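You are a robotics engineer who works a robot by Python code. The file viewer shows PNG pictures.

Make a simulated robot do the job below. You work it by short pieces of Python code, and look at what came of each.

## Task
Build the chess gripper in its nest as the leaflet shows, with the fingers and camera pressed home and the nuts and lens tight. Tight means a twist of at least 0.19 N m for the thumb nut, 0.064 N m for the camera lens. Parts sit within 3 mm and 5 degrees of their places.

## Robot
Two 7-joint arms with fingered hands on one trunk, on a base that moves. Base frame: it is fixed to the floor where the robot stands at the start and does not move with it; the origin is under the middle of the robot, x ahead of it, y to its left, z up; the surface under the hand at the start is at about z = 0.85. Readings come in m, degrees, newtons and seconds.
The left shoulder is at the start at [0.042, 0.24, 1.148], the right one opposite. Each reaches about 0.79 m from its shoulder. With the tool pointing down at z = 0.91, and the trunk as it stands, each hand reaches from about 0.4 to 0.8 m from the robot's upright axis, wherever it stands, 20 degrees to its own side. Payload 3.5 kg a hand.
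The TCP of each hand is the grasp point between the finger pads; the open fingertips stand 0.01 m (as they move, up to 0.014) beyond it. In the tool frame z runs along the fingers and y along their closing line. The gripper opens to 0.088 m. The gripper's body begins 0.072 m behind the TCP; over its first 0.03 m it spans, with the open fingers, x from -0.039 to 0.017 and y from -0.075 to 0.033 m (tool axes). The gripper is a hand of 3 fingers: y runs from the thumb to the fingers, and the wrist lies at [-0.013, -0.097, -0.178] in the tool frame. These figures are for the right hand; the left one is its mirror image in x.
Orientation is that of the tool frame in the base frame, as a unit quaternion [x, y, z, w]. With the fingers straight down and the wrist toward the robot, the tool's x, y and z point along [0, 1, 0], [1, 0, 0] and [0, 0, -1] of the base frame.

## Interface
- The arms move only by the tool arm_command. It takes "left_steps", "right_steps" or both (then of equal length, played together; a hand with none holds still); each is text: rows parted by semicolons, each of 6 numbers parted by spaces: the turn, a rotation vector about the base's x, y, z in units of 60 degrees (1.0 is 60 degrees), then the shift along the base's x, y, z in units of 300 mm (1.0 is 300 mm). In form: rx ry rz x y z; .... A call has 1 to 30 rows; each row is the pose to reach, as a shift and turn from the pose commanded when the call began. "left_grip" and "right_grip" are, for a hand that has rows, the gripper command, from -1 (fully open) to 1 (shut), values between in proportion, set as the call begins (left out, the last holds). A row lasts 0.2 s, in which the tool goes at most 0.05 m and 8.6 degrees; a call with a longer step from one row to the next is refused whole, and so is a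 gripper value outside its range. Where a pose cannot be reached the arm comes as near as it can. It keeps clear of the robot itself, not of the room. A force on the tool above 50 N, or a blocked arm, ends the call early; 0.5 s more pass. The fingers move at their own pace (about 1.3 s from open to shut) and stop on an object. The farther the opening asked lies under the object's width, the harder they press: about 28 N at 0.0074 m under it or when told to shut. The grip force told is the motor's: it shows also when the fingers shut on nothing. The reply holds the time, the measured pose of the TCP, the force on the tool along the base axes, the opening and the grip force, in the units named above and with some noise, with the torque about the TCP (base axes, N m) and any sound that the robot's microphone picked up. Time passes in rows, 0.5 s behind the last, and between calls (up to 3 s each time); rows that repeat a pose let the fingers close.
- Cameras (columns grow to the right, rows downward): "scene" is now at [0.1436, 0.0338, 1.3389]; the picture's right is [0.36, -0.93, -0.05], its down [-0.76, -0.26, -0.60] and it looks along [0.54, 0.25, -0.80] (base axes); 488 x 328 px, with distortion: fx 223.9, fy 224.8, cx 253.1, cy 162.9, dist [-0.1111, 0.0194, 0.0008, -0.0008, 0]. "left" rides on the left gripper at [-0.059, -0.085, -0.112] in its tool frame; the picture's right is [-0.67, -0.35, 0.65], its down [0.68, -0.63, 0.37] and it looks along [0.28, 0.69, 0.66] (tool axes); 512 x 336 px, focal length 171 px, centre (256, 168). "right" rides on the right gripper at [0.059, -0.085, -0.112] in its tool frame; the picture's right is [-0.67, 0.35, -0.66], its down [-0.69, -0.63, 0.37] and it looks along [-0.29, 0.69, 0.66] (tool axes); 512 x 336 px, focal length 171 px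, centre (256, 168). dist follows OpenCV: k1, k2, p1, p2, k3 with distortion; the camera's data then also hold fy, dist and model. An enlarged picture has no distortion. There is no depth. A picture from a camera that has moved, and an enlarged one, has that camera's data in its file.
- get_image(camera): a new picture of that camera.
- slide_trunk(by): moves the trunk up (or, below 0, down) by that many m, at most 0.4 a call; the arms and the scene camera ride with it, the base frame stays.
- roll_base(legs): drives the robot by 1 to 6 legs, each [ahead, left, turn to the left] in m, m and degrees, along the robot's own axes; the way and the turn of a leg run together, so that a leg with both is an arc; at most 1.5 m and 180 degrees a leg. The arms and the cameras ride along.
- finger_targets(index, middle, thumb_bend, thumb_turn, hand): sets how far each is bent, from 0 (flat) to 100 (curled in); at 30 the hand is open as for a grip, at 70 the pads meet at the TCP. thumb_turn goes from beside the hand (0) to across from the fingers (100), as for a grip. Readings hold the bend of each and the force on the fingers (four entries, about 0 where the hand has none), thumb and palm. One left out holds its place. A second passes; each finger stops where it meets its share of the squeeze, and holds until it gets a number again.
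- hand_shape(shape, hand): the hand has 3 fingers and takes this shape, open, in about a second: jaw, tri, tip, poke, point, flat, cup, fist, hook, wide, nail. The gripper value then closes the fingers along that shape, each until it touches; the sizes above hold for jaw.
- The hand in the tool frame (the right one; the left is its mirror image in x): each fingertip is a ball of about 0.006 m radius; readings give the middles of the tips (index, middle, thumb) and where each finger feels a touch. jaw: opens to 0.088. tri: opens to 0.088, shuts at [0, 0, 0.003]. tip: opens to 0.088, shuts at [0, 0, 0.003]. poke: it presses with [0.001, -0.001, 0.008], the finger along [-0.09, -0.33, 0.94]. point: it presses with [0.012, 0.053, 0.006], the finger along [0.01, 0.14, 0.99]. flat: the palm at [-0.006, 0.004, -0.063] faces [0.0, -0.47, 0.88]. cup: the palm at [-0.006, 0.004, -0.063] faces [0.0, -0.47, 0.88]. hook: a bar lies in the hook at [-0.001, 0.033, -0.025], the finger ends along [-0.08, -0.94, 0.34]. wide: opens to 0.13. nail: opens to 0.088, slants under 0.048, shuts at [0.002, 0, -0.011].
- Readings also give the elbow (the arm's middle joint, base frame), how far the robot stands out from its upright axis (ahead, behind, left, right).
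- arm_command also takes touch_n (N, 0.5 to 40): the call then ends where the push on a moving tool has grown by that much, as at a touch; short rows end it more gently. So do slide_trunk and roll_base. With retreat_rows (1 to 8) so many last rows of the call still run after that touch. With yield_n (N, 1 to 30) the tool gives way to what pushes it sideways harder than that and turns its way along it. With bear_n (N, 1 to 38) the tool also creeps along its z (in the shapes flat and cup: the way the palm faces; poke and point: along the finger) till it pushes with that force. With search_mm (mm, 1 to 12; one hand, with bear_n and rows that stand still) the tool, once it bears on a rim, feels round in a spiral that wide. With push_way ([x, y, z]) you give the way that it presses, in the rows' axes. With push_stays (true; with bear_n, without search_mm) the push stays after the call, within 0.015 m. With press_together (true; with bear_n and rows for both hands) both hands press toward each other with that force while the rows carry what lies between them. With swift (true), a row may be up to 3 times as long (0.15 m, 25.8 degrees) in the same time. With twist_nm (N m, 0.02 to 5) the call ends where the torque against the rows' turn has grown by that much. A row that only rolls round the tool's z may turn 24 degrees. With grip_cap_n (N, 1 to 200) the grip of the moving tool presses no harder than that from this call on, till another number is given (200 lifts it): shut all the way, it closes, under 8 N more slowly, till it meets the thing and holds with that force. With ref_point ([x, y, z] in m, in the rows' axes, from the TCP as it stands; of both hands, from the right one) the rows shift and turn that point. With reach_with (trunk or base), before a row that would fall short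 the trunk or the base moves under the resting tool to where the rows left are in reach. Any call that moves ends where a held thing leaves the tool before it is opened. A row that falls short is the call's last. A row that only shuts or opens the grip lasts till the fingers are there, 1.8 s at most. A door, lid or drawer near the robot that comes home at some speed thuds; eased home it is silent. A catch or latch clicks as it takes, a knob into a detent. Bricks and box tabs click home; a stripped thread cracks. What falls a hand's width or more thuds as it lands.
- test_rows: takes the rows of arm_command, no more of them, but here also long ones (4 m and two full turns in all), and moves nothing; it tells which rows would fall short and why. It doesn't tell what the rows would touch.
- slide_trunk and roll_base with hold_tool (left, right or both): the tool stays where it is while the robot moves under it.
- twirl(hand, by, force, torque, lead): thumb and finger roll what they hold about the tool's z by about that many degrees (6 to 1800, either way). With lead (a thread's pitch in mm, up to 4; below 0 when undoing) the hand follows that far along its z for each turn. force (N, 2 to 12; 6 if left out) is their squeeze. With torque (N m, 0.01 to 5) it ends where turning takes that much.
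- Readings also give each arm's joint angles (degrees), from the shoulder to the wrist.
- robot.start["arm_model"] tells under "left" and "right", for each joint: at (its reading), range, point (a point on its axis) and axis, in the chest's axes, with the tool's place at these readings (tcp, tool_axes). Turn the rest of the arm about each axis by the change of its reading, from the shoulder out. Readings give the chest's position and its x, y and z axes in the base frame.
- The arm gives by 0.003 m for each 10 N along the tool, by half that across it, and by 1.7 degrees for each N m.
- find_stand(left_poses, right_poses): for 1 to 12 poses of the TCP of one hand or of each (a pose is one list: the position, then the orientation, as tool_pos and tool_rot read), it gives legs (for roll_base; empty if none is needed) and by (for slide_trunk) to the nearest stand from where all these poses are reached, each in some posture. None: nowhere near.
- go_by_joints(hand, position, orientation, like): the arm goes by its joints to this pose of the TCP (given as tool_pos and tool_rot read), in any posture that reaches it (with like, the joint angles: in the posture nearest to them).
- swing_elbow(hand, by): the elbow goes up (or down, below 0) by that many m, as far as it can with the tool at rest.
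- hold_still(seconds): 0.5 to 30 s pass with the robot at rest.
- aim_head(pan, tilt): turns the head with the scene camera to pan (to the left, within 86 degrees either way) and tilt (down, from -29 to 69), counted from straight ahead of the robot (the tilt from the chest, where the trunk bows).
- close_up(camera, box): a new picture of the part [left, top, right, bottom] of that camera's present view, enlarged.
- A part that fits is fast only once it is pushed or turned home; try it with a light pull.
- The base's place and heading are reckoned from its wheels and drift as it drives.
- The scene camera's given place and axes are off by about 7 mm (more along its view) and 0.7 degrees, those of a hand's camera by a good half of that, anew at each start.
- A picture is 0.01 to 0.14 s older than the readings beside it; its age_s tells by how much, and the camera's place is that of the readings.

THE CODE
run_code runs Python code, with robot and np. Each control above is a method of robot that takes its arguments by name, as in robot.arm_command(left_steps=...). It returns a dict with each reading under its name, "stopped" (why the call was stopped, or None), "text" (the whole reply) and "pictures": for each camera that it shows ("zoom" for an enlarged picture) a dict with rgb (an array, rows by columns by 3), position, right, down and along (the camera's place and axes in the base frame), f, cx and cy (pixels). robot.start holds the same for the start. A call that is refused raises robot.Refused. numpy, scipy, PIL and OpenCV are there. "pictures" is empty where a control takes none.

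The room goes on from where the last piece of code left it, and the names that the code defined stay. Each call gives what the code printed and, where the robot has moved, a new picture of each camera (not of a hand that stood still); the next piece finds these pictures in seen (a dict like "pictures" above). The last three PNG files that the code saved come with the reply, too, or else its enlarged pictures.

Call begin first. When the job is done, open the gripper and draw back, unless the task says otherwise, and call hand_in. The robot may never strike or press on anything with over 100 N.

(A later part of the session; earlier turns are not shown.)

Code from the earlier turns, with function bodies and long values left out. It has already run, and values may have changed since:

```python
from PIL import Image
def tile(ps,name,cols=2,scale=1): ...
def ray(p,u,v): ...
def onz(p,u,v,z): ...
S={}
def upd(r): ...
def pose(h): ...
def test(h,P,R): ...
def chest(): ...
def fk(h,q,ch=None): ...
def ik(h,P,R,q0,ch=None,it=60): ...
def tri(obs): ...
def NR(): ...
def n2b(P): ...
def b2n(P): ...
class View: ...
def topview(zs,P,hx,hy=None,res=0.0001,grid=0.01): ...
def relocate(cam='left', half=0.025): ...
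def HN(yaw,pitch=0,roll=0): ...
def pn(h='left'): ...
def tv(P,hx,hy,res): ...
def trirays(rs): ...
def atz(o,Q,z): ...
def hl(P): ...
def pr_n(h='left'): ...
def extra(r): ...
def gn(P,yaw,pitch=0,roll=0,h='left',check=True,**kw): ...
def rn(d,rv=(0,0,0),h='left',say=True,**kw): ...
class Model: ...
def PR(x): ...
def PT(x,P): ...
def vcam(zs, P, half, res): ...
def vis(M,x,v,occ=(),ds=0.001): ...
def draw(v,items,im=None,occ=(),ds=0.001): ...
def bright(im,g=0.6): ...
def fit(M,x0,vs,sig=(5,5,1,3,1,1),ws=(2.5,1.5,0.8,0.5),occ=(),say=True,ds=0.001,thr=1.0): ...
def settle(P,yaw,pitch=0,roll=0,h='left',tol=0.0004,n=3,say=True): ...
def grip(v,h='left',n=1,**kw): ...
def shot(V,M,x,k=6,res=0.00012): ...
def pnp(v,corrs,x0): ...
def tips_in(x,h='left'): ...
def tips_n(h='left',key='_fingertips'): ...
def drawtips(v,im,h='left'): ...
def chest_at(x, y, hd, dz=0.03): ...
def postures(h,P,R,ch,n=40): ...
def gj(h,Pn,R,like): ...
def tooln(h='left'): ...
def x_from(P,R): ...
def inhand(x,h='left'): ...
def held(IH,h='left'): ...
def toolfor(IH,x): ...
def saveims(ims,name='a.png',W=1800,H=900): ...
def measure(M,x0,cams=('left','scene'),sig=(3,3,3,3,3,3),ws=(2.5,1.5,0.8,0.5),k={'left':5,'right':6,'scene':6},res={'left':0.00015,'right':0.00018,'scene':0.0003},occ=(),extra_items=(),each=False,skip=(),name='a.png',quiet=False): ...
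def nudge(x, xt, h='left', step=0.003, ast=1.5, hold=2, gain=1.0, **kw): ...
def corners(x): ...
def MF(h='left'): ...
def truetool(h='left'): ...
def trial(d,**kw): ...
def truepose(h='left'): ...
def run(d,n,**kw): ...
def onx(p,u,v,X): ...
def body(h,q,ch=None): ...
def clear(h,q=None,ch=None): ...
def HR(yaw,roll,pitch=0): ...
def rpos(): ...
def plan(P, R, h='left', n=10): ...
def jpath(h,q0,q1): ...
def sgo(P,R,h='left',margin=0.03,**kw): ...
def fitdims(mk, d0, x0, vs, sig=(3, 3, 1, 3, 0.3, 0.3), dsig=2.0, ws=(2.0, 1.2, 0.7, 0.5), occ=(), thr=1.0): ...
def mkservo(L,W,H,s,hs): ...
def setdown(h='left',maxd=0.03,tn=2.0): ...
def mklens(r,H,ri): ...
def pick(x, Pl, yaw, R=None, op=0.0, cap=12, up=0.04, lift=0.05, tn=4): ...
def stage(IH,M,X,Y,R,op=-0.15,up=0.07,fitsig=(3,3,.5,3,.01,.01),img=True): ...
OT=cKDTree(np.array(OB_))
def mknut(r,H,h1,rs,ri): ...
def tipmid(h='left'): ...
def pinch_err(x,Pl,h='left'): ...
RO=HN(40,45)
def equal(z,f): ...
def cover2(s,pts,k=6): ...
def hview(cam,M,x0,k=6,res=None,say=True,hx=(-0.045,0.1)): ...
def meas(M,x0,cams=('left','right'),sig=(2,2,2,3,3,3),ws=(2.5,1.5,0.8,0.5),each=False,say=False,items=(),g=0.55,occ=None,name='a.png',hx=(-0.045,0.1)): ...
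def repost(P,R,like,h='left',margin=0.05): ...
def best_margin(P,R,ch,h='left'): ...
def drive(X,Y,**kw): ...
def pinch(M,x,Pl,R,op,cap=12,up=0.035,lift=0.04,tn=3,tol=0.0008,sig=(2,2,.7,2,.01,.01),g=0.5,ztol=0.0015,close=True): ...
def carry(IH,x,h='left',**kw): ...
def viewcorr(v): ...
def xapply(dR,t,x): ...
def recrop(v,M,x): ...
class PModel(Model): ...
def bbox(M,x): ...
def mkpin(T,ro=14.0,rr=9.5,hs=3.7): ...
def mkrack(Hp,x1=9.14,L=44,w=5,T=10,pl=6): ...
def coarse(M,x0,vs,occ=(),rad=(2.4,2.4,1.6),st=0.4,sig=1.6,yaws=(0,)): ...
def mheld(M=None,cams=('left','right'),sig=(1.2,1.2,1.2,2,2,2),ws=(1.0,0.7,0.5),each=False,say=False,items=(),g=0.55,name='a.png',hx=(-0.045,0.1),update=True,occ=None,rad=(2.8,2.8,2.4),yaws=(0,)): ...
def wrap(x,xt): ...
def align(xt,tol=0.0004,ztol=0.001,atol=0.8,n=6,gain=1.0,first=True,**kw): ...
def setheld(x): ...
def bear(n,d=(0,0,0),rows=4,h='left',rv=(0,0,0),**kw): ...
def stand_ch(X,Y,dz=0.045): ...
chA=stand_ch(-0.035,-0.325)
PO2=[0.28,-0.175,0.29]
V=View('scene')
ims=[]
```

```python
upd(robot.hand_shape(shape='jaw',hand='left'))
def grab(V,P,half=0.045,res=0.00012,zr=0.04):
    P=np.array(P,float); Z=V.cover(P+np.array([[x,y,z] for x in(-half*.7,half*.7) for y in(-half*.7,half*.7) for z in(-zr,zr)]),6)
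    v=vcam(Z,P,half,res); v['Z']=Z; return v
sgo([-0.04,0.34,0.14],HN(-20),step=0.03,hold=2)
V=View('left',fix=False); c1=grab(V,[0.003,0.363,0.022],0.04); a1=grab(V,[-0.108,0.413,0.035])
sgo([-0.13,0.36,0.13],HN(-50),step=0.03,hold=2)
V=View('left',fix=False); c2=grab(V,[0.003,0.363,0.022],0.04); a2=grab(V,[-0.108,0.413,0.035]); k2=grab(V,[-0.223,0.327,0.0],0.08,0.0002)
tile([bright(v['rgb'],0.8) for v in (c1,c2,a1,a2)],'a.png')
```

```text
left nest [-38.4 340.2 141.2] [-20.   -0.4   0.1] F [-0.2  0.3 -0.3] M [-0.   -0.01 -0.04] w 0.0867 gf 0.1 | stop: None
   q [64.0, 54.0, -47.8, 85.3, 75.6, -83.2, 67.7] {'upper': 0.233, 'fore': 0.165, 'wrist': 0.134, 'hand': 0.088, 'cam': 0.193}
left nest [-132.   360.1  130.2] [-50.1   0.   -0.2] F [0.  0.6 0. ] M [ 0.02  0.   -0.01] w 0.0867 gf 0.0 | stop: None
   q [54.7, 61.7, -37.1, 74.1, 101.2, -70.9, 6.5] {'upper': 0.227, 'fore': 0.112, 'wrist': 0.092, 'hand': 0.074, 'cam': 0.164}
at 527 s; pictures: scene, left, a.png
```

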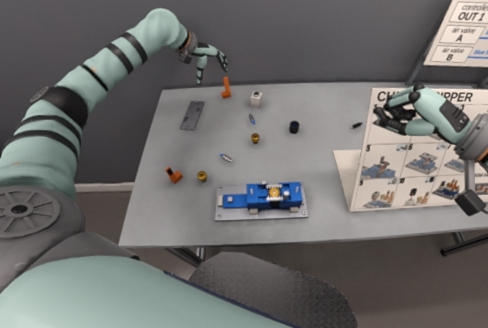

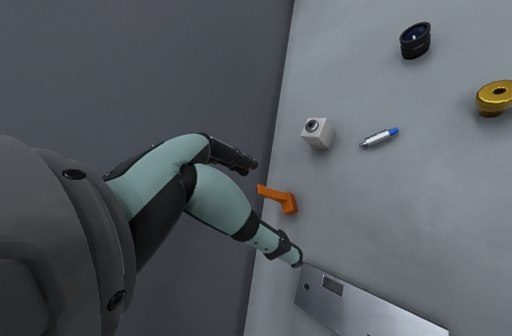

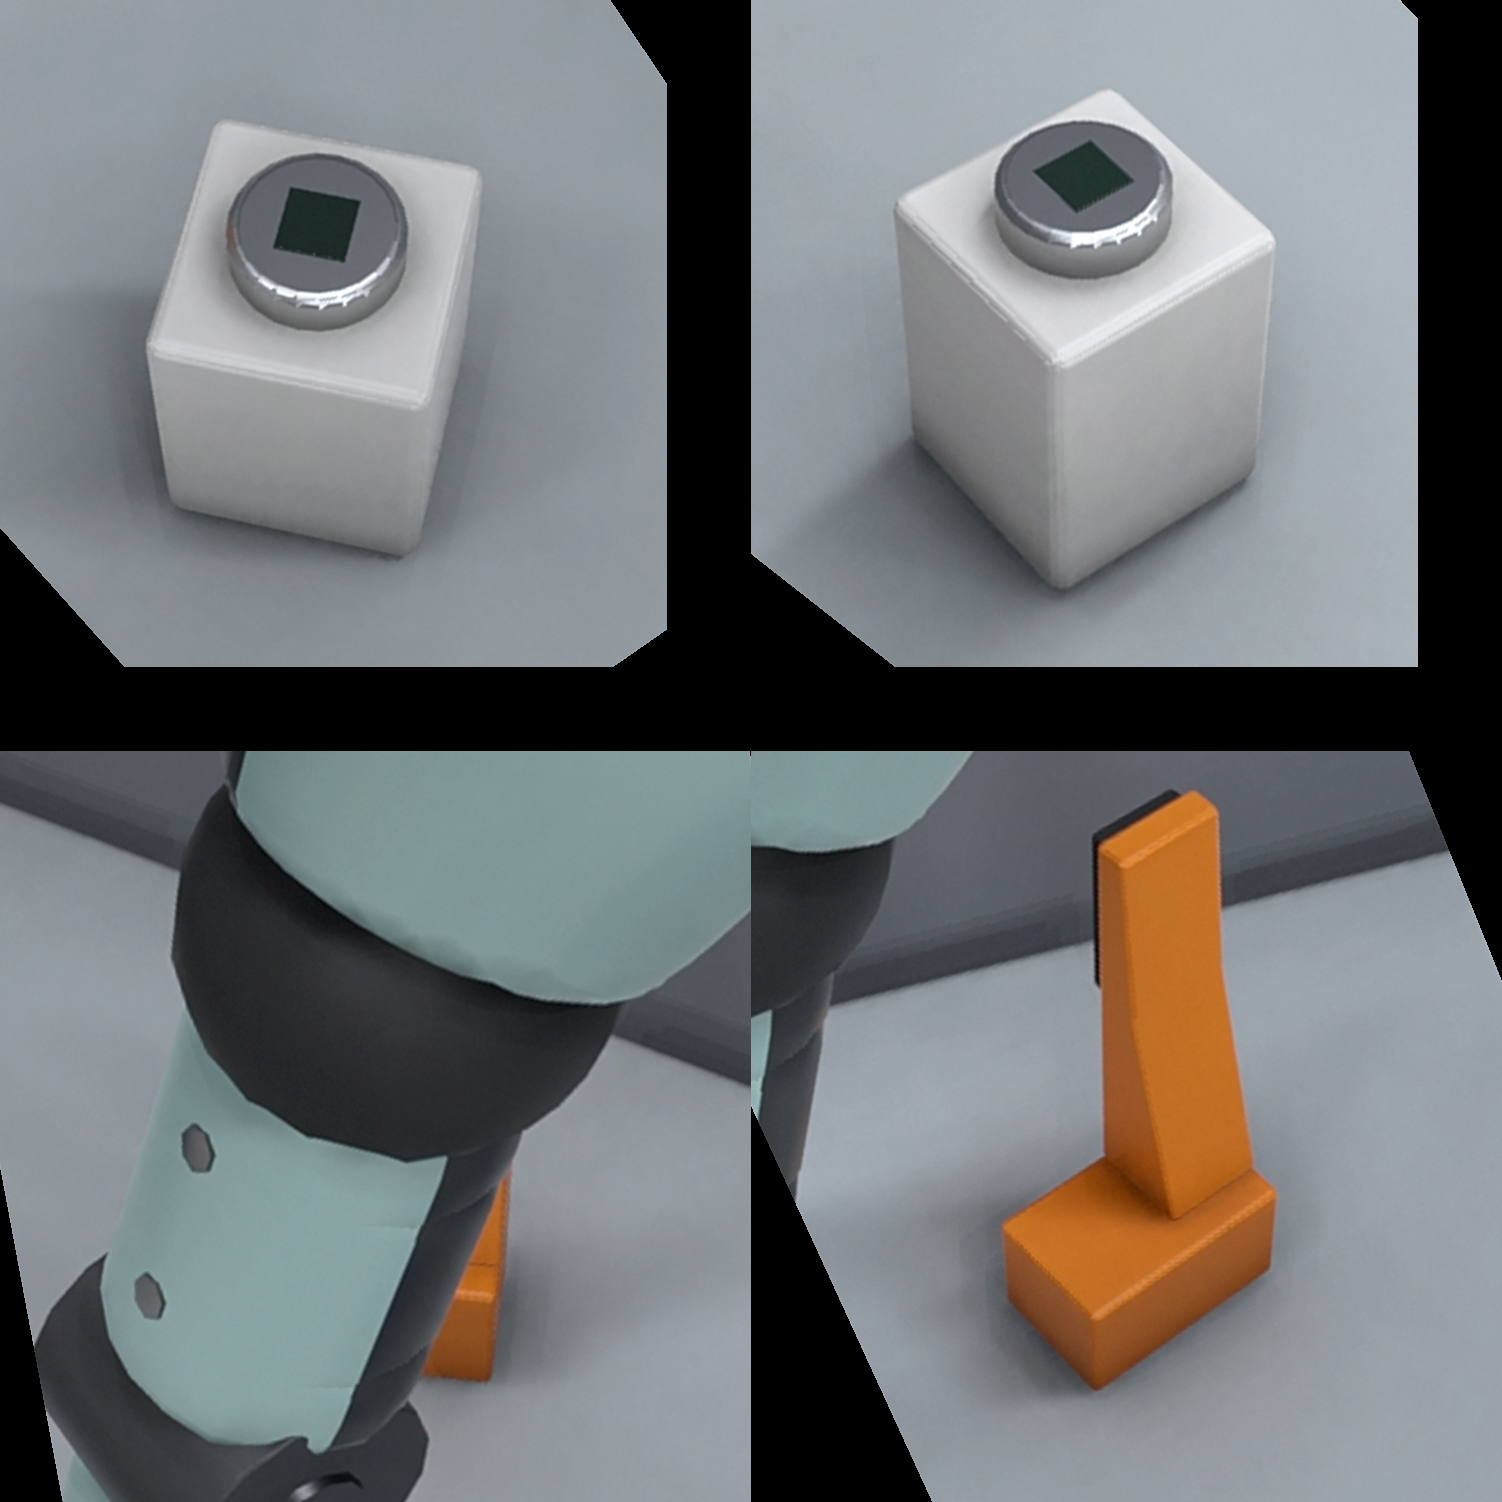

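```python
def onvert(v,u,w,XY):
    d=ray(v,u,w); o=v['position']; t=(np.array(XY)-o[:2])@d[:2]/(d[:2]@d[:2]); return o+d*t
B=[onz(a2,*p,0) for p in [(346,640),(256,546),(521,517)]]; print(np.array(B).round(4), np.linalg.norm(B[1]-B[0]),np.linalg.norm(B[2]-B[0]),np.degrees(np.arctan2(*(B[1]-B[0])[1::-1])))
print([onvert(a2,*p,b[:2]).round(4) for p,b in zip([(346,569),(252,473),(527,439)],B)])
ex=(B[1]-B[0]); ex/=np.linalg.norm(ex); ey=np.cross([0,0,1],ex)
hb=0.0155
for p in [(422,469),(353,407),(503,417)]:
    q=onz(a2,*p,hb)-B[0]; print(round(q@ex*1e3,1),round(q@ey*1e3,1))
q=onz(a2,353,407,hb); print(onvert(a2,347,95,q[:2]).round(4),onvert(a2,349,238,q[:2]).round(4))
C=[onz(c2,*p,0) for p in [(310,592),(162,444),(505,472)]]; print(np.array(C).round(4), np.linalg.norm(C[1]-C[0]),np.linalg.norm(C[2]-C[0]),np.degrees(np.arctan2(*(C[2]-C[0])[1::-1])))
print([onvert(c2,*p,b[:2]).round(4) for p,b in zip([(307,360),(142,203),(527,238)],C)])
print(tri([(c1,317,224),(c2,332,176)]))
```

```text
[[-0.1166  0.3992  0.    ]
 [-0.1234  0.4166  0.    ]
 [-0.0885  0.4097  0.    ]] 0.01872510228332635 0.029972538832260576 111.19004123544332
[array([-0.1164,  0.3991,  0.0168]), array([-0.1232,  0.4166,  0.0167]), array([-0.0887,  0.4098,  0.0176])]
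6.0 -17.6
19.2 -17.1
5.5 -31.0
[-0.1077  0.4233  0.0723] [-0.1077  0.4233  0.0487]
[[-0.0173  0.3534  0.    ]
 [-0.0083  0.3816  0.    ]
 [ 0.0112  0.3426  0.    ]] 0.02961063355575251 0.030494672494278594 -20.721198124974876
[array([-0.0174,  0.3534,  0.0433]), array([-0.0082,  0.3815,  0.044 ]), array([0.0113, 0.3424, 0.043 ])]
(array([0.00105728, 0.3615948 , 0.05080569]), [0.0004, 0.0004])
at 527 s; pictures: none, as the robot has not moved
```

```python
def mkcam(a,h,r,hc,s_):
    M=Model().box((-a/2,a/2),(-a/2,a/2),(0,h)).cylinder(0,0,h,hc-1,r,rings=(0,1))
    M.poly([[-s_/2,-s_/2,hc],[s_/2,-s_/2,hc],[s_/2,s_/2,hc],[-s_/2,s_/2,hc]],True); return M
def mkfin(w,L,hb,bw,xf,xb0,xb1,zk,H,tp,zp0,zp1):
    y0=-L/2; y1=y0+bw
    M=Model().box((-w/2,w/2),(-L/2,L/2),(0,hb))
    M.box((xb1,xf),(y0,y1),(hb,H),edges=False)
    for i in range(6):
        t=(i+1)/6; M.box((xb0+(xb1-xb0)*t,xf),(y0,y1),(hb,hb+(zk-hb)*t),edges=False)
    for y in (y0,y1): M.poly([[xb0,y,hb],[xb1,y,zk],[xb1,y,H],[xf,y,H],[xf,y,hb]])
    M.poly([[xb0,y0,hb],[xb0,y1,hb]]).poly([[xb1,y0,H],[xb1,y1,H]]).poly([[xf,y0,H],[xf,y1,H]]).poly([[xb0,y1,hb],[xf,y1,hb]])
    M.box((xf,xf+tp),(y0+0.7,y1-0.7),(zp0,zp1)); return M
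Vs=View('scene'); c3=grab(Vs,[0.003,0.363,0.022],0.04,0.00025); a3=grab(Vs,[-0.108,0.413,0.035],0.05,0.00025); b3=grab(Vs,[-0.238,0.084,0.035],0.05,0.0002)
xc,dc=fitdims(mkcam,[30,44,10,51,8],[0.0015,0.362,0,-20.7,0,0],[c2],sig=(3,3,.01,3,.01,.01)); CM=mkcam(*dc)
xc1,dc1=fitdims(mkcam,dc,xc,[c1],sig=(3,3,.01,3,.01,.01))
xa,df=fitdims(mkfin,[19,30,17,13.5,9.5,-3.5,4,48,72,2,49,70],[-0.106,0.413,0,111,0,0],[a2],sig=(3,3,.01,3,.01,.01)); FM=mkfin(*df)
xb=fit(FM,[-0.238,0.084,0,-60,0,0],[b3],sig=(4,4,.01,8,.01,.01),ws=(4,2.5,1.5,0.8))
saveims([draw(c2,[(CM,xc,(255,0,0))]),draw(a2,[(FM,xa,(0,0,255))],bright(a2['rgb'])),draw(b3,[(FM,xb,(0,0,255))]),draw(a3,[(FM,xa,(0,0,255))])],W=1900)
```

```text
scene screws [(0, [-0.5, 0.3]), (1, [-0.6, 0.7]), (2, [-0.5, 0.7]), (3, [-0.8, 0.5])] corr [ 1.3 -1.1 -0.4] [ 0.06 -0.06  0.07] res px 0.35
fitdims [  2.14 362.6    0.  ] [-20.44   0.     0.  ] dims [30.96 43.05  9.85 49.81  8.02] sd [0.14 0.3  0.14 0.31 0.36] mad 0.061
fitdims [  1.2  362.12  -0.  ] [-20.14   0.    -0.  ] dims [31.55 41.27  9.74 49.41  7.9 ] sd [0.16 0.44 0.13 0.46 0.42] mad 0.069
fitdims [-105.81  413.37    0.  ] [110.72  -0.    -0.  ] dims [18.85 30.48 16.6  13.67  9.61 -4.34  4.7  49.08 73.17  2.1  48.87 70.  ] sd [0.32 0.35 0.46 0.25 0.47 0.37 0.46 1.56 0.61 0.34 1.84 2.  ] mad 0.075
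fit [-233.57   82.63   -0.  ] [-52.95  -0.    -0.  ] n [301] mad 0.257 sd [0.22 0.2  0.01 1.22 0.01 0.01]
at 527 s; pictures: a.png
```

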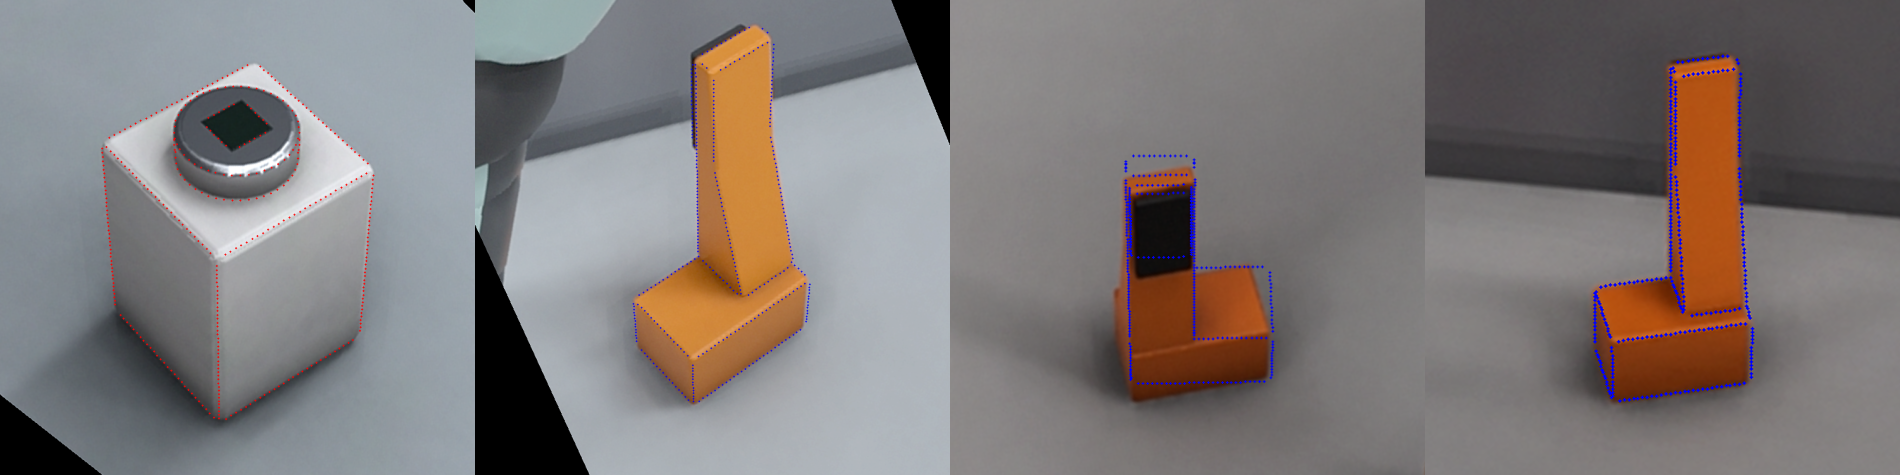

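```python
sgo([-0.20,0.33,0.13],HN(-75),step=0.03,hold=2)
V=View('left',fix=False); k3=grab(V,[-0.223,0.327,0.003],0.085,0.00016,zr=0.01)
sgo([-0.223,0.327,0.07],HN(-100),step=0.02,hold=2)
V=View('left',fix=False); k4=grab(V,[-0.223,0.327,0.003],0.085,0.00016,zr=0.01)
saveims([bright(k3['rgb'],.8),bright(k4['rgb'],.8)])
Image.fromarray(topview(k3['Z'],[-0.223,0.327,0.006],0.05,0.08,res=0.00016)).save('b.png')
```

```text
left nest [-200.4  329.2  130. ] [-74.8   0.1   0.3] F [-0.2 -0.5 -0.1] M [ 0.01  0.02 -0.02] w 0.0867 gf 0.0 | stop: None
   q [47.8, 66.3, -28.5, 69.7, 125.0, -85.5, -25.8] {'upper': 0.226, 'fore': 0.106, 'wrist': 0.102, 'hand': 0.114, 'cam': 0.174}
left nest [-221.8  326.1   70.1] [-100.4    0.1   -0.1] F [ 0.6  0.4 -0.3] M [-0.02 -0.01  0.  ] w 0.0867 gf 0.2 | stop: None
   q [53.5, 55.4, -29.0, 44.3, 134.7, -107.7, -54.4] {'upper': 0.206, 'fore': 0.064, 'wrist': 0.072, 'hand': 0.102, 'cam': 0.143}
at 531 s; pictures: scene, left, a.png, b.png
```

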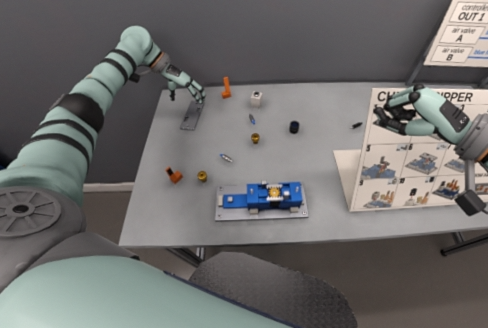

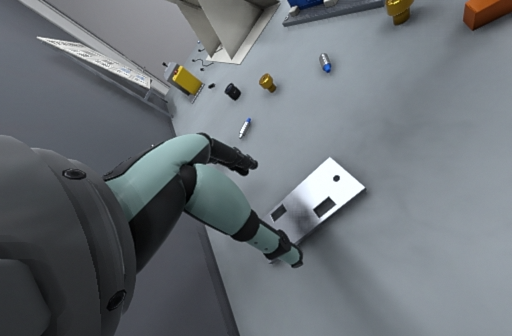

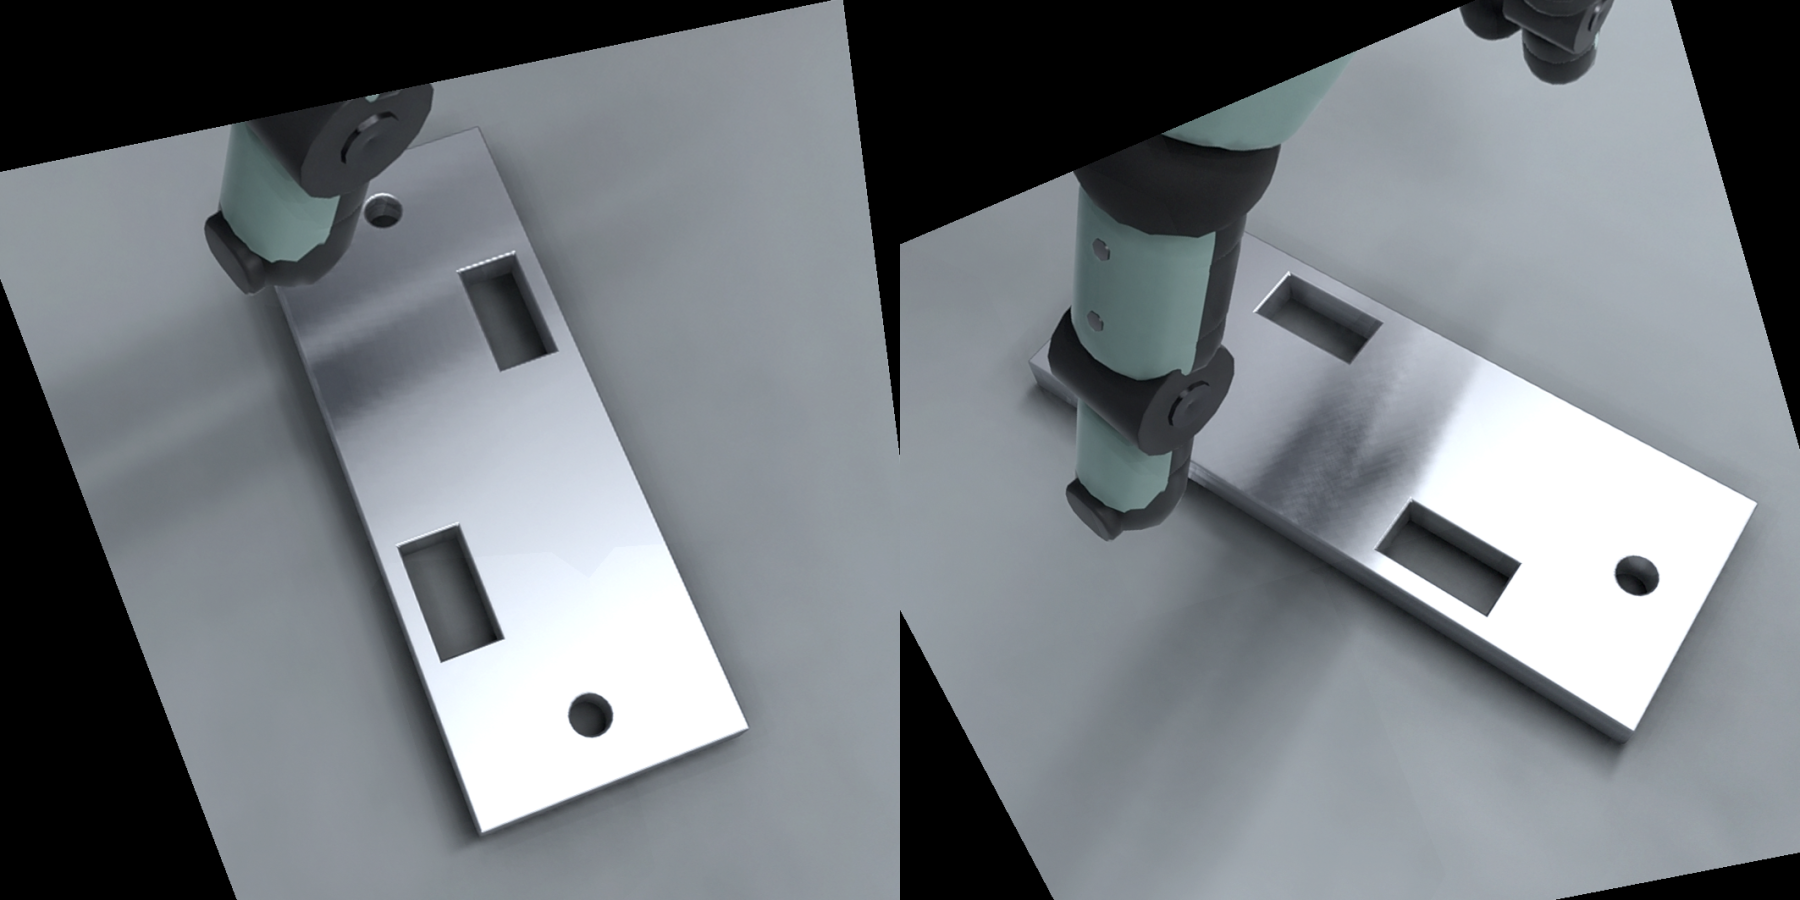

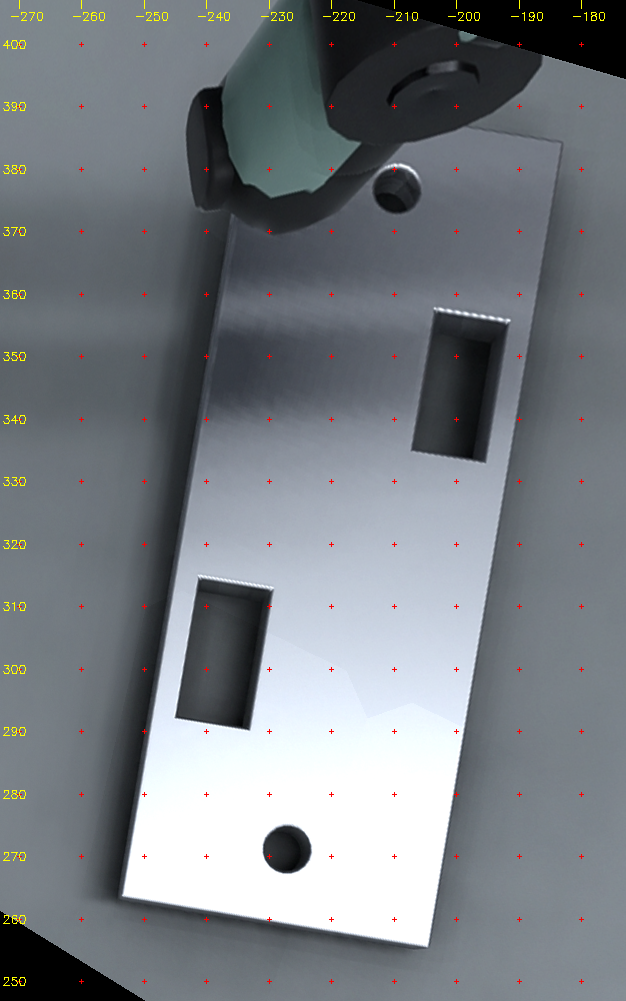

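```python
def mkcov(L,W,T,hx,hr,sx,sy,sl,sw):
    M=Model().box((-L/2,L/2),(-W/2,W/2),(0,T))
    for s_ in(-1,1):
        M.circle(s_*hx,0,T,hr)
        M.poly([[s_*sx+i*sl/2,-s_*sy+j*sw/2,T] for i,j in((-1,-1),(1,-1),(1,1),(-1,1))],True)
    return M
xv,dv=fitdims(mkcov,[130,50,6,53,3.75,24,15.3,23,12],[-0.2183,0.324,0,80.6,0,0],[k3],sig=(3,3,1,3,.2,.2),dsig=np.array([2,2,1,0.02,1,1,1,1,1]))
xv4,dv4=fitdims(mkcov,dv,xv,[k4],sig=(3,3,1,3,.2,.2),dsig=np.array([2,2,1,0.02,1,1,1,1,1]),ws=(3,2,1.2,0.7,0.5))
saveims([draw(k3,[(mkcov(*dv),xv,(255,0,0))]),draw(k4,[(mkcov(*dv4),xv4,(255,0,0))])])
print(S['left_fingertips'],S['left_bend'])
```

```text
fitdims [-218.43  323.74    0.44] [80.62  0.06 -0.03] dims [129.96  49.46   5.93  53.     3.82  24.13  15.12  22.64  11.98] sd [0.55 0.23 0.81 0.02 0.18 0.17 0.11 0.28 0.18] mad 0.055
fitdims [-218.39  322.97    0.55] [80.61  0.03 -0.03] dims [130.29  49.63   5.67  53.     3.65  24.15  15.13  22.62  11.98] sd [0.77 0.32 0.84 0.02 0.25 0.2  0.14 0.28 0.2 ] mad 0.037
[[-0.0048, 0.0464, 0.0029], [0.0086, 0.0498, 0.0023], [0.0001, -0.0503, 0.0006]] [32.0, 30.0, 33.0, 97.0]
at 531 s; pictures: a.png
```

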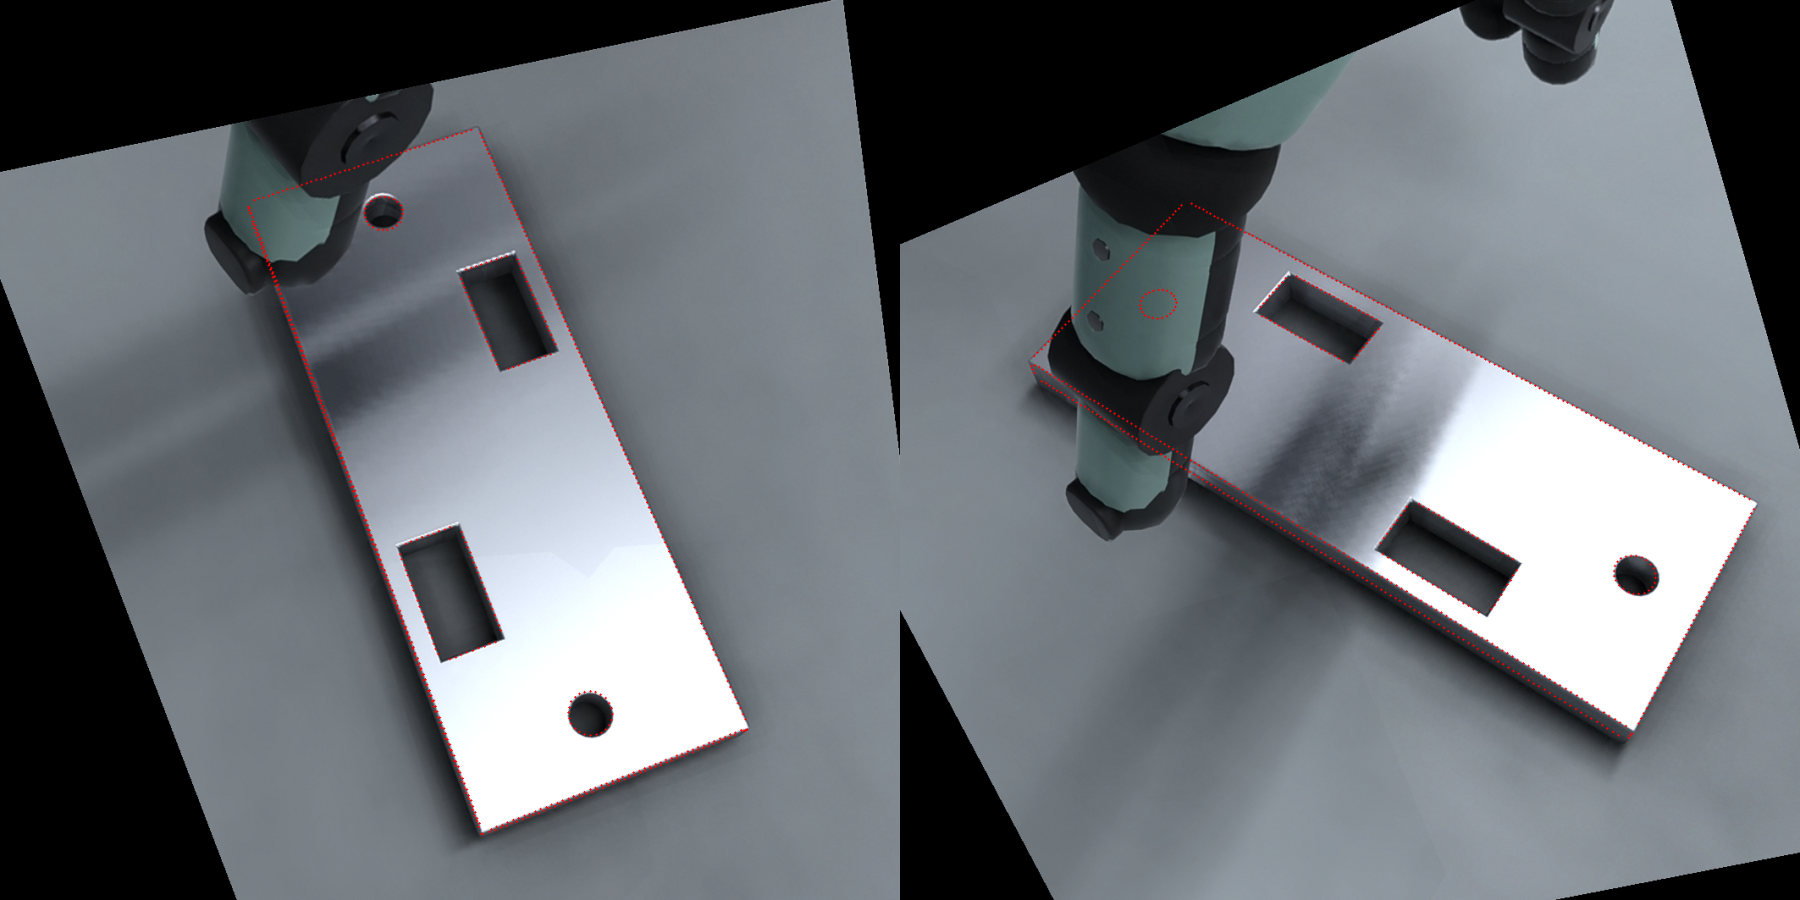

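```python
VM=mkcov(129.6,49.6,6,53.2,3.75,24.1,15.1,22.6,12); xv=np.array([-0.2184,0.3232,0,80.6,0,0])
grip(-0.14,n=2); 
sgo([-0.2184,0.3232,0.03],HN(-99.4),step=0.01,hold=2,grip=-0.14)
print(tips_in(xv))
grip(-0.4,n=2); print(tips_in(xv))
V=View('left',fix=False); v=shot(V,VM,xv,5,0.00016); xv=fit(VM,xv,[v],sig=(3,3,1,2,.3,.3),ws=(3,2,1.2,0.7,0.5)); print(tips_in(xv))
saveims([drawtips(v,draw(v,[(VM,xv,(255,0,0))]))])
```

```text
left nest [-221.7  326.2   70.1] [-100.3    0.1   -0.2] F [ 1.  -0.2 -0.7] M [-0.   -0.01  0.02] w 0.0449 gf 0.2 | stop: None
    ["left joints allow a turn about the tool's z of: [10.0, -170.0]"]
   bend [50.0, 49.0, 49.0, 100.0] ff [0.0, 0.0, 0.0, 0.0, 0.0, 0.1] tips [[-4.5, 27.2, 3.2], [8.2, 29.0, 2.7], [-0.3, -26.6, 3.2]]
left nest [-219.8  323.    30.3] [-99.4  -0.3   0.2] F [ 0.7  0.4 -0.2] M [ 0.02  0.02 -0.01] w 0.0521 gf 0.1 | stop: None
   q [50.9, 52.6, -28.6, 42.4, 130.3, -102.5, -59.0] {'upper': 0.188, 'fore': 0.069, 'wrist': 0.077, 'hand': 0.062, 'cam': 0.129}
[[-5.0, -30.0, 26.8], [8.3, -29.9, 27.1], [-0.6, 32.8, 27.1]]
left nest [-219.8  322.9   30.4] [-99.4  -0.3   0.2] F [ 0.8  0.2 -0.1] M [0. 0. 0.] w 0.0634 gf 0.2 | stop: None
    ["left joints allow a turn about the tool's z of: [10.0, -180.0]"]
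   bend [42.0, 42.0, 41.0, 99.0] ff [0.0, 0.0, 0.0, 0.0, 0.0, 0.1] tips [[-5.3, 36.4, 4.3], [8.7, 36.2, 2.9], [0.3, -37.5, 3.2]]
[[-5.8, -35.0, 25.9], [8.2, -34.8, 27.3], [-0.2, 38.9, 27.4]]
fit [-219.64  321.81    1.78] [80.56  0.08  0.09] n [492] mad 0.07 sd [0.18 0.08 0.27 0.14 0.2  0.22]
[[-4.2, -36.0, 24.2], [9.8, -35.8, 25.6], [1.3, 37.9, 25.6]]
at 534 s; pictures: scene, left, a.png
```

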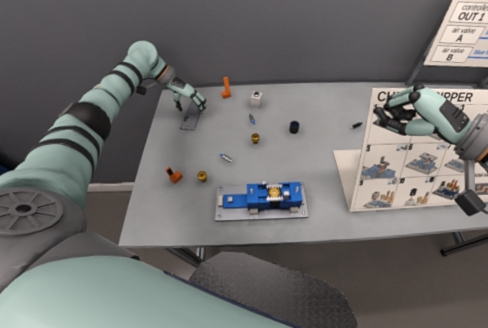

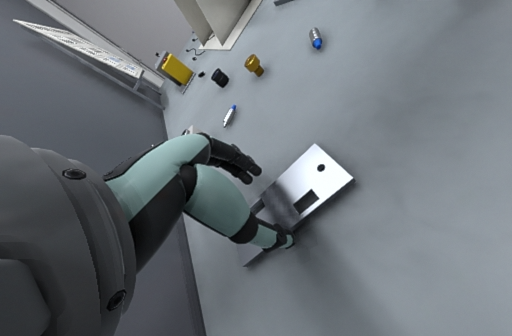

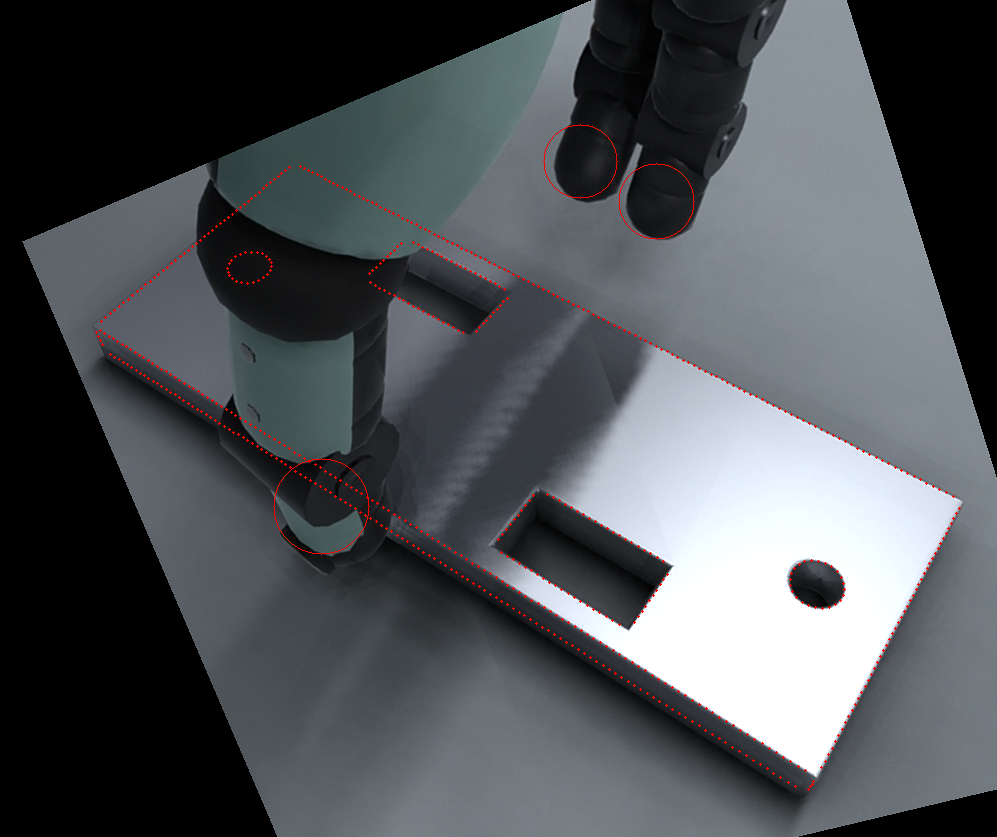

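```python
d=PR(xv).apply([-0.0015,-0.001,0]); r=rn(d+[0,0,-0.012],step=0.004,touch_n=3)
r=rn([0,0,-0.012],step=0.002,touch_n=2); print(r['stopped'],tips_in(xv))
r=bear(3,rows=4); pr_n(); print(S['left_finger forces'],tips_in(xv))
r=bear(3,rows=10,grip=1,grip_cap_n=14); pr_n(); print(S['left_finger forces'],S.get('left_touch'),tips_in(xv))
V=View('left',fix=False); v=shot(V,VM,xv,5,0.00016); xv=fit(VM,xv,[v],sig=(3,3,1,2,.5,.5),ws=(3,2,1.2,0.7,0.5)); print(tips_in(xv))
saveims([drawtips(v,draw(v,[(VM,xv,(255,0,0))]))])
```

```text
left nest [-218.5  323.3   16.8] [-99.4  -0.3   0.2] F [0.2 0.1 0.4] M [ 0.01  0.01 -0.02] w 0.0637 gf 0.1 | stop: None
    ["left joints allow a turn about the tool's z of: [10.0, -210.0]"]
left nest [-217.9  321.7    9.6] [-99.4  -0.2   0.3] F [ 0.1 -0.2 -0.4] M [-0.02 -0.    0.01] w 0.0637 gf 0.1 | stop: stopped in row 6 (left hand): the force on the tool changed by as much as was asked; the commanded pose now lies on the row's line, as far along as the tool got
    ["left joints allow a turn about the tool's z of: [10.0, -210.0]", "stopped in row 6 (left hand): the force on the tool changed by as much as was asked; the commanded pose now lies on the row's line, as far along as the tool got"]
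stopped in row 6 (left hand): the force on the tool changed by as much as was asked; the commanded pose now lies on the row's line, as far along as the tool got [[-5.0, -38.1, 3.4], [9.6, -39.2, 4.4], [0.5, 35.8, 4.7]]
left nest [-217.9  321.4    9.7] [-99.4  -0.1   0.4] F [-0.3  0.8  2.8] M [-0.   -0.06  0.  ] w 0.0637 gf 0.1 | stop: None
[0.0, 3.3, 0.0, 0.1, 0.1, 0.0] [[-5.3, -38.1, 3.6], [8.8, -37.7, 4.8], [0.2, 35.8, 4.7]]
left nest [-217.5  321.4    9.2] [-99.4  -0.1   0.1] F [ 0.9 -1.5  2.5] M [-0.07 -0.11  0.  ] w 0.0431 gf 14.1 | stop: None
[11.9, 5.3, 0.0, 0.0, 13.6, 0.0] [[-0.0056, 0.0228, 0.005], [0.0088, 0.0221, 0.0028], [0.0, -0.0282, 0.0031]] [[-4.8, -27.8, 4.0], [9.7, -28.0, 4.1], [0.5, 30.6, 4.1]]
fit [-219.75  323.07    2.19] [81.37  0.32  0.29] n [463] mad 0.057 sd [0.19 0.08 0.23 0.14 0.2  0.28]
[[-6.4, -28.0, 3.7], [8.1, -28.5, 3.8], [-0.3, 30.4, 3.6]]
at 541 s; pictures: scene, left, a.png
```

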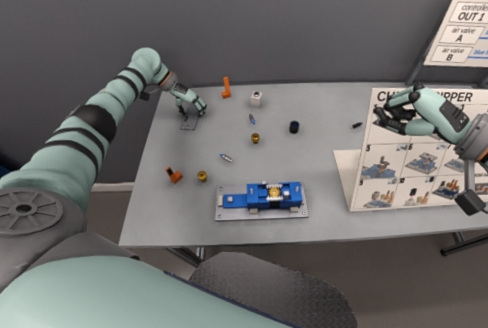

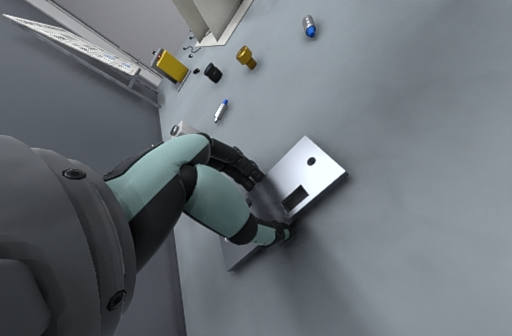

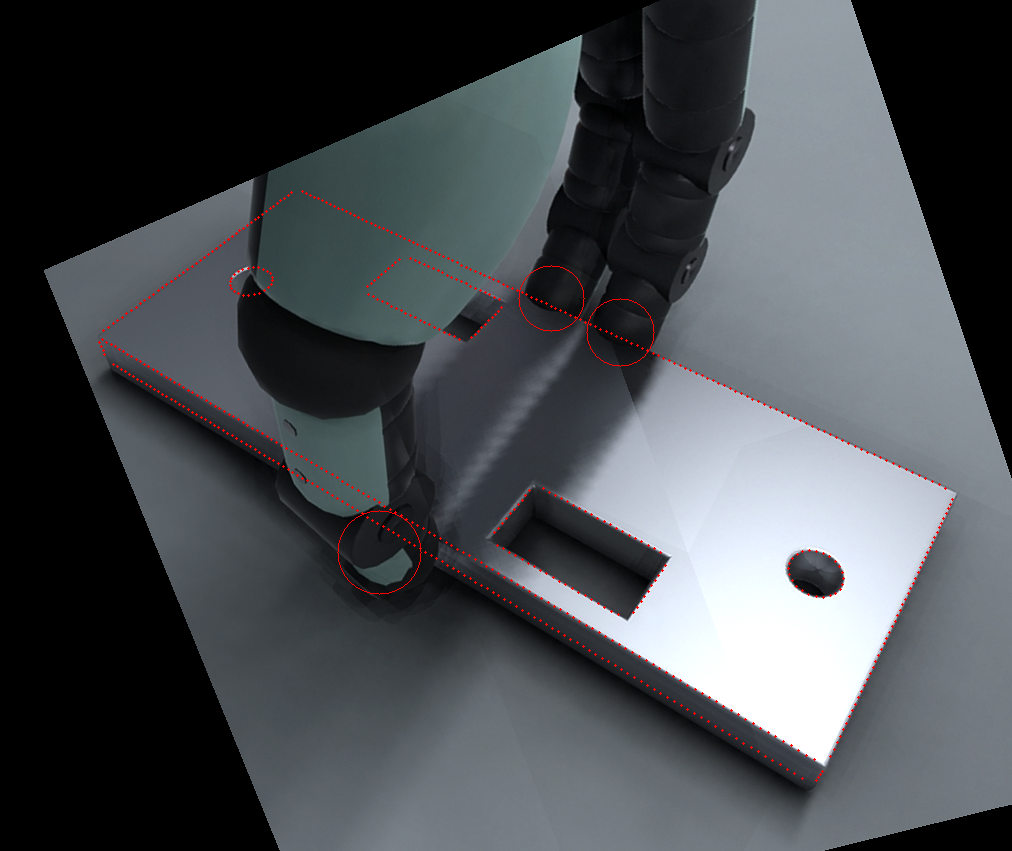

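```python
IH=inhand(xv)
rn([0,0,0.008],step=0.002,hold=3); print(MF(),S['left_finger forces'],S.get('left_touch'))
x0=held(IH); V=View('left',fix=False); v=shot(V,VM,x0,5,0.00016); x=fit(VM,x0,[v],sig=(2,2,1.5,2,3,3),ws=(3,2,1.2,0.7,0.5)); print(x0.round(4),tips_in(x))
saveims([drawtips(v,draw(v,[(VM,x,(255,0,0))]))])
```

```text
left nest [-217.3  323.4   15.8] [-99.5  -0.3   0. ] F [-0.   0.5 -1.4] M [0.03 0.01 0.02] w 0.043 gf 13.8 | stop: None
    ["left joints allow a turn about the tool's z of: [10.0, -210.0]"]
[ 0.1 -0.1 -0.9] [8.6, 5.1, 0.0, 0.0, 13.6, 0.1] [[-0.0049, 0.0223, 0.0034], [0.0092, 0.0223, 0.0027], [0.0007, -0.0276, 0.0029]]
fit [-219.94  323.63    8.33] [81.47  0.18  0.78] n [380] mad 0.032 sd [0.24 0.07 0.27 0.16 0.22 0.36]
[-0.2195  0.3251  0.0088 81.2512  0.2691  0.5392] [[-4.9, -28.1, 4.3], [9.5, -28.7, 4.4], [1.3, 30.2, 3.9]]
at 543 s; pictures: scene, left, a.png
```

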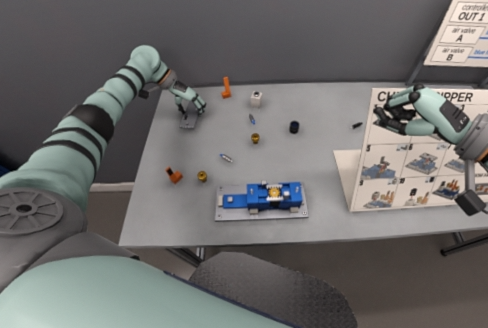

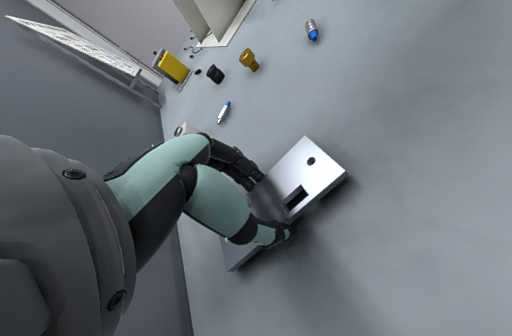

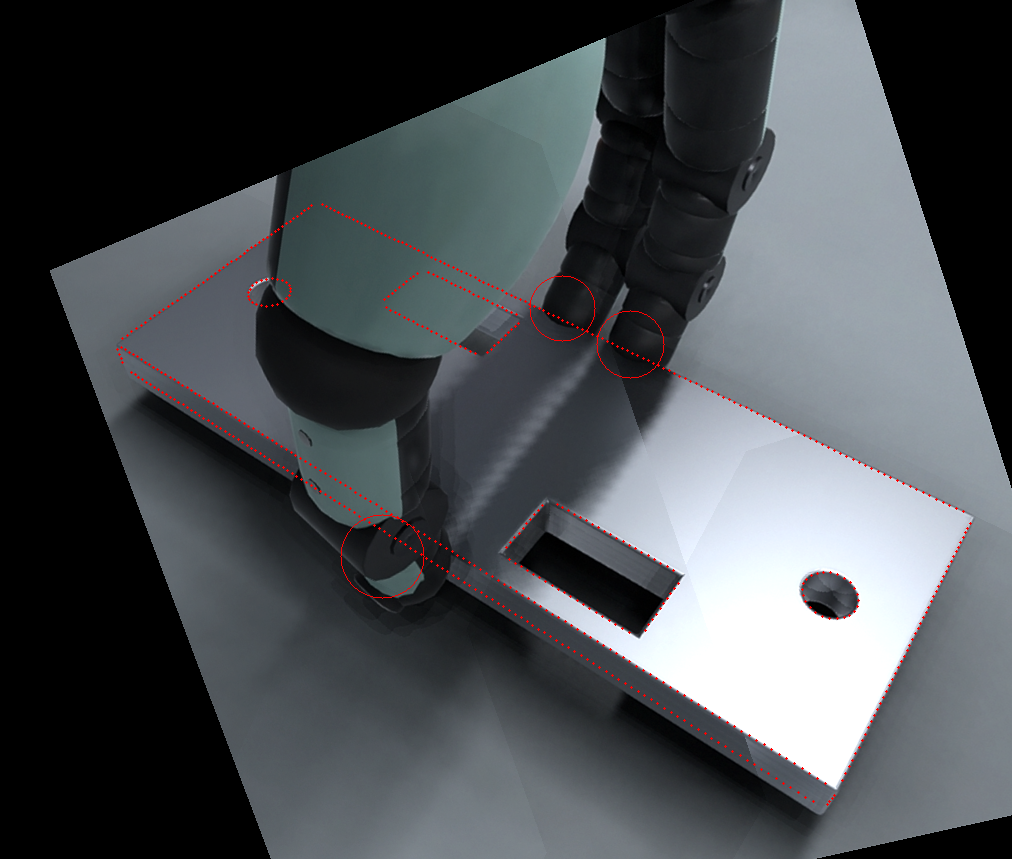

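```python
xx,dd=fitdims(mkcov,[129.6,49.6,8,53.2,3.75,24.1,15.1,22.6,12],x-[0,0,0.002,0,0,0],[v],sig=(1,1,1,1,1,1),dsig=np.array([.02,.02,1,0.5,.3,.3,.3,.3,.3]),ws=(1.2,.7,.5))
VM=mkcov(129.6,49.6,dd[2],53.3,3.75,24.1,15.1,22.6,12)
def chk(M,IH,sig=(2,2,1.5,2,3,3),res=0.00016,k=5,img=True,g=1.0):
    x0=held(IH); V=View('left',fix=False); v=shot(V,M,x0,k,res); x=fit(M,x0,[v],sig=sig,ws=(2,1.2,0.7,0.5)); IH2=inhand(x)
    print('  in hand',(IH2[0]*1e3).round(1),'turned',np.degrees((IH2[1]*IH[1].inv()).as_rotvec()).round(1))
    if img: saveims([draw(v,[(M,x,(255,0,0))],bright(v['rgb'],g))],H=600)
    return IH2
IH=chk(VM,inhand(xx))
upd(robot.hold_still(seconds=6)); IH=chk(VM,IH)
rn([0,0,0.03],step=0.005,hold=2); IH=chk(VM,IH); print(S['left_finger forces'])
```

```text
fitdims [-220.    323.63    6.12] [81.45  0.16  0.82] dims [129.6   49.6    8.23  53.13   3.81  24.13  15.08  22.54  11.93] sd [0.02 0.02 0.23 0.21 0.14 0.17 0.13 0.22 0.19] mad 0.023
fit [-219.98  323.64    6.1 ] [81.47  0.19  0.79] n [484] mad 0.029 sd [0.2  0.07 0.24 0.14 0.21 0.33]
  in hand [-0.2 -2.7  9.7] turned [-0.  0. -0.]
fit [-220.33  323.43    5.71] [81.41 -1.05  1.  ] n [484] mad 0.03 sd [0.2  0.07 0.24 0.14 0.2  0.33]
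  in hand [-0.4 -2.9 10. ] turned [ 0.  -1.3  0.1]
left nest [-218.9  320.6   45.9] [-99.5  -0.3   0. ] F [-0.2 -0.   0. ] M [ 0.01 -0.02 -0.03] w 0.0424 gf 13.7 | stop: None
    ["left joints allow a turn about the tool's z of: [20.0, -210.0]"]
fit [-222.11  320.88   36.2 ] [81.78  0.39  0.97] n [377] mad 0.098 sd [0.44 0.42 0.52 0.21 0.31 0.49]
  in hand [-0.3 -3.2  9.7] turned [ 0.2  1.4 -0.4]
[8.5, 4.9, 0.0, 0.1, 13.2, 0.0]
at 551 s; pictures: scene, left, a.png
```

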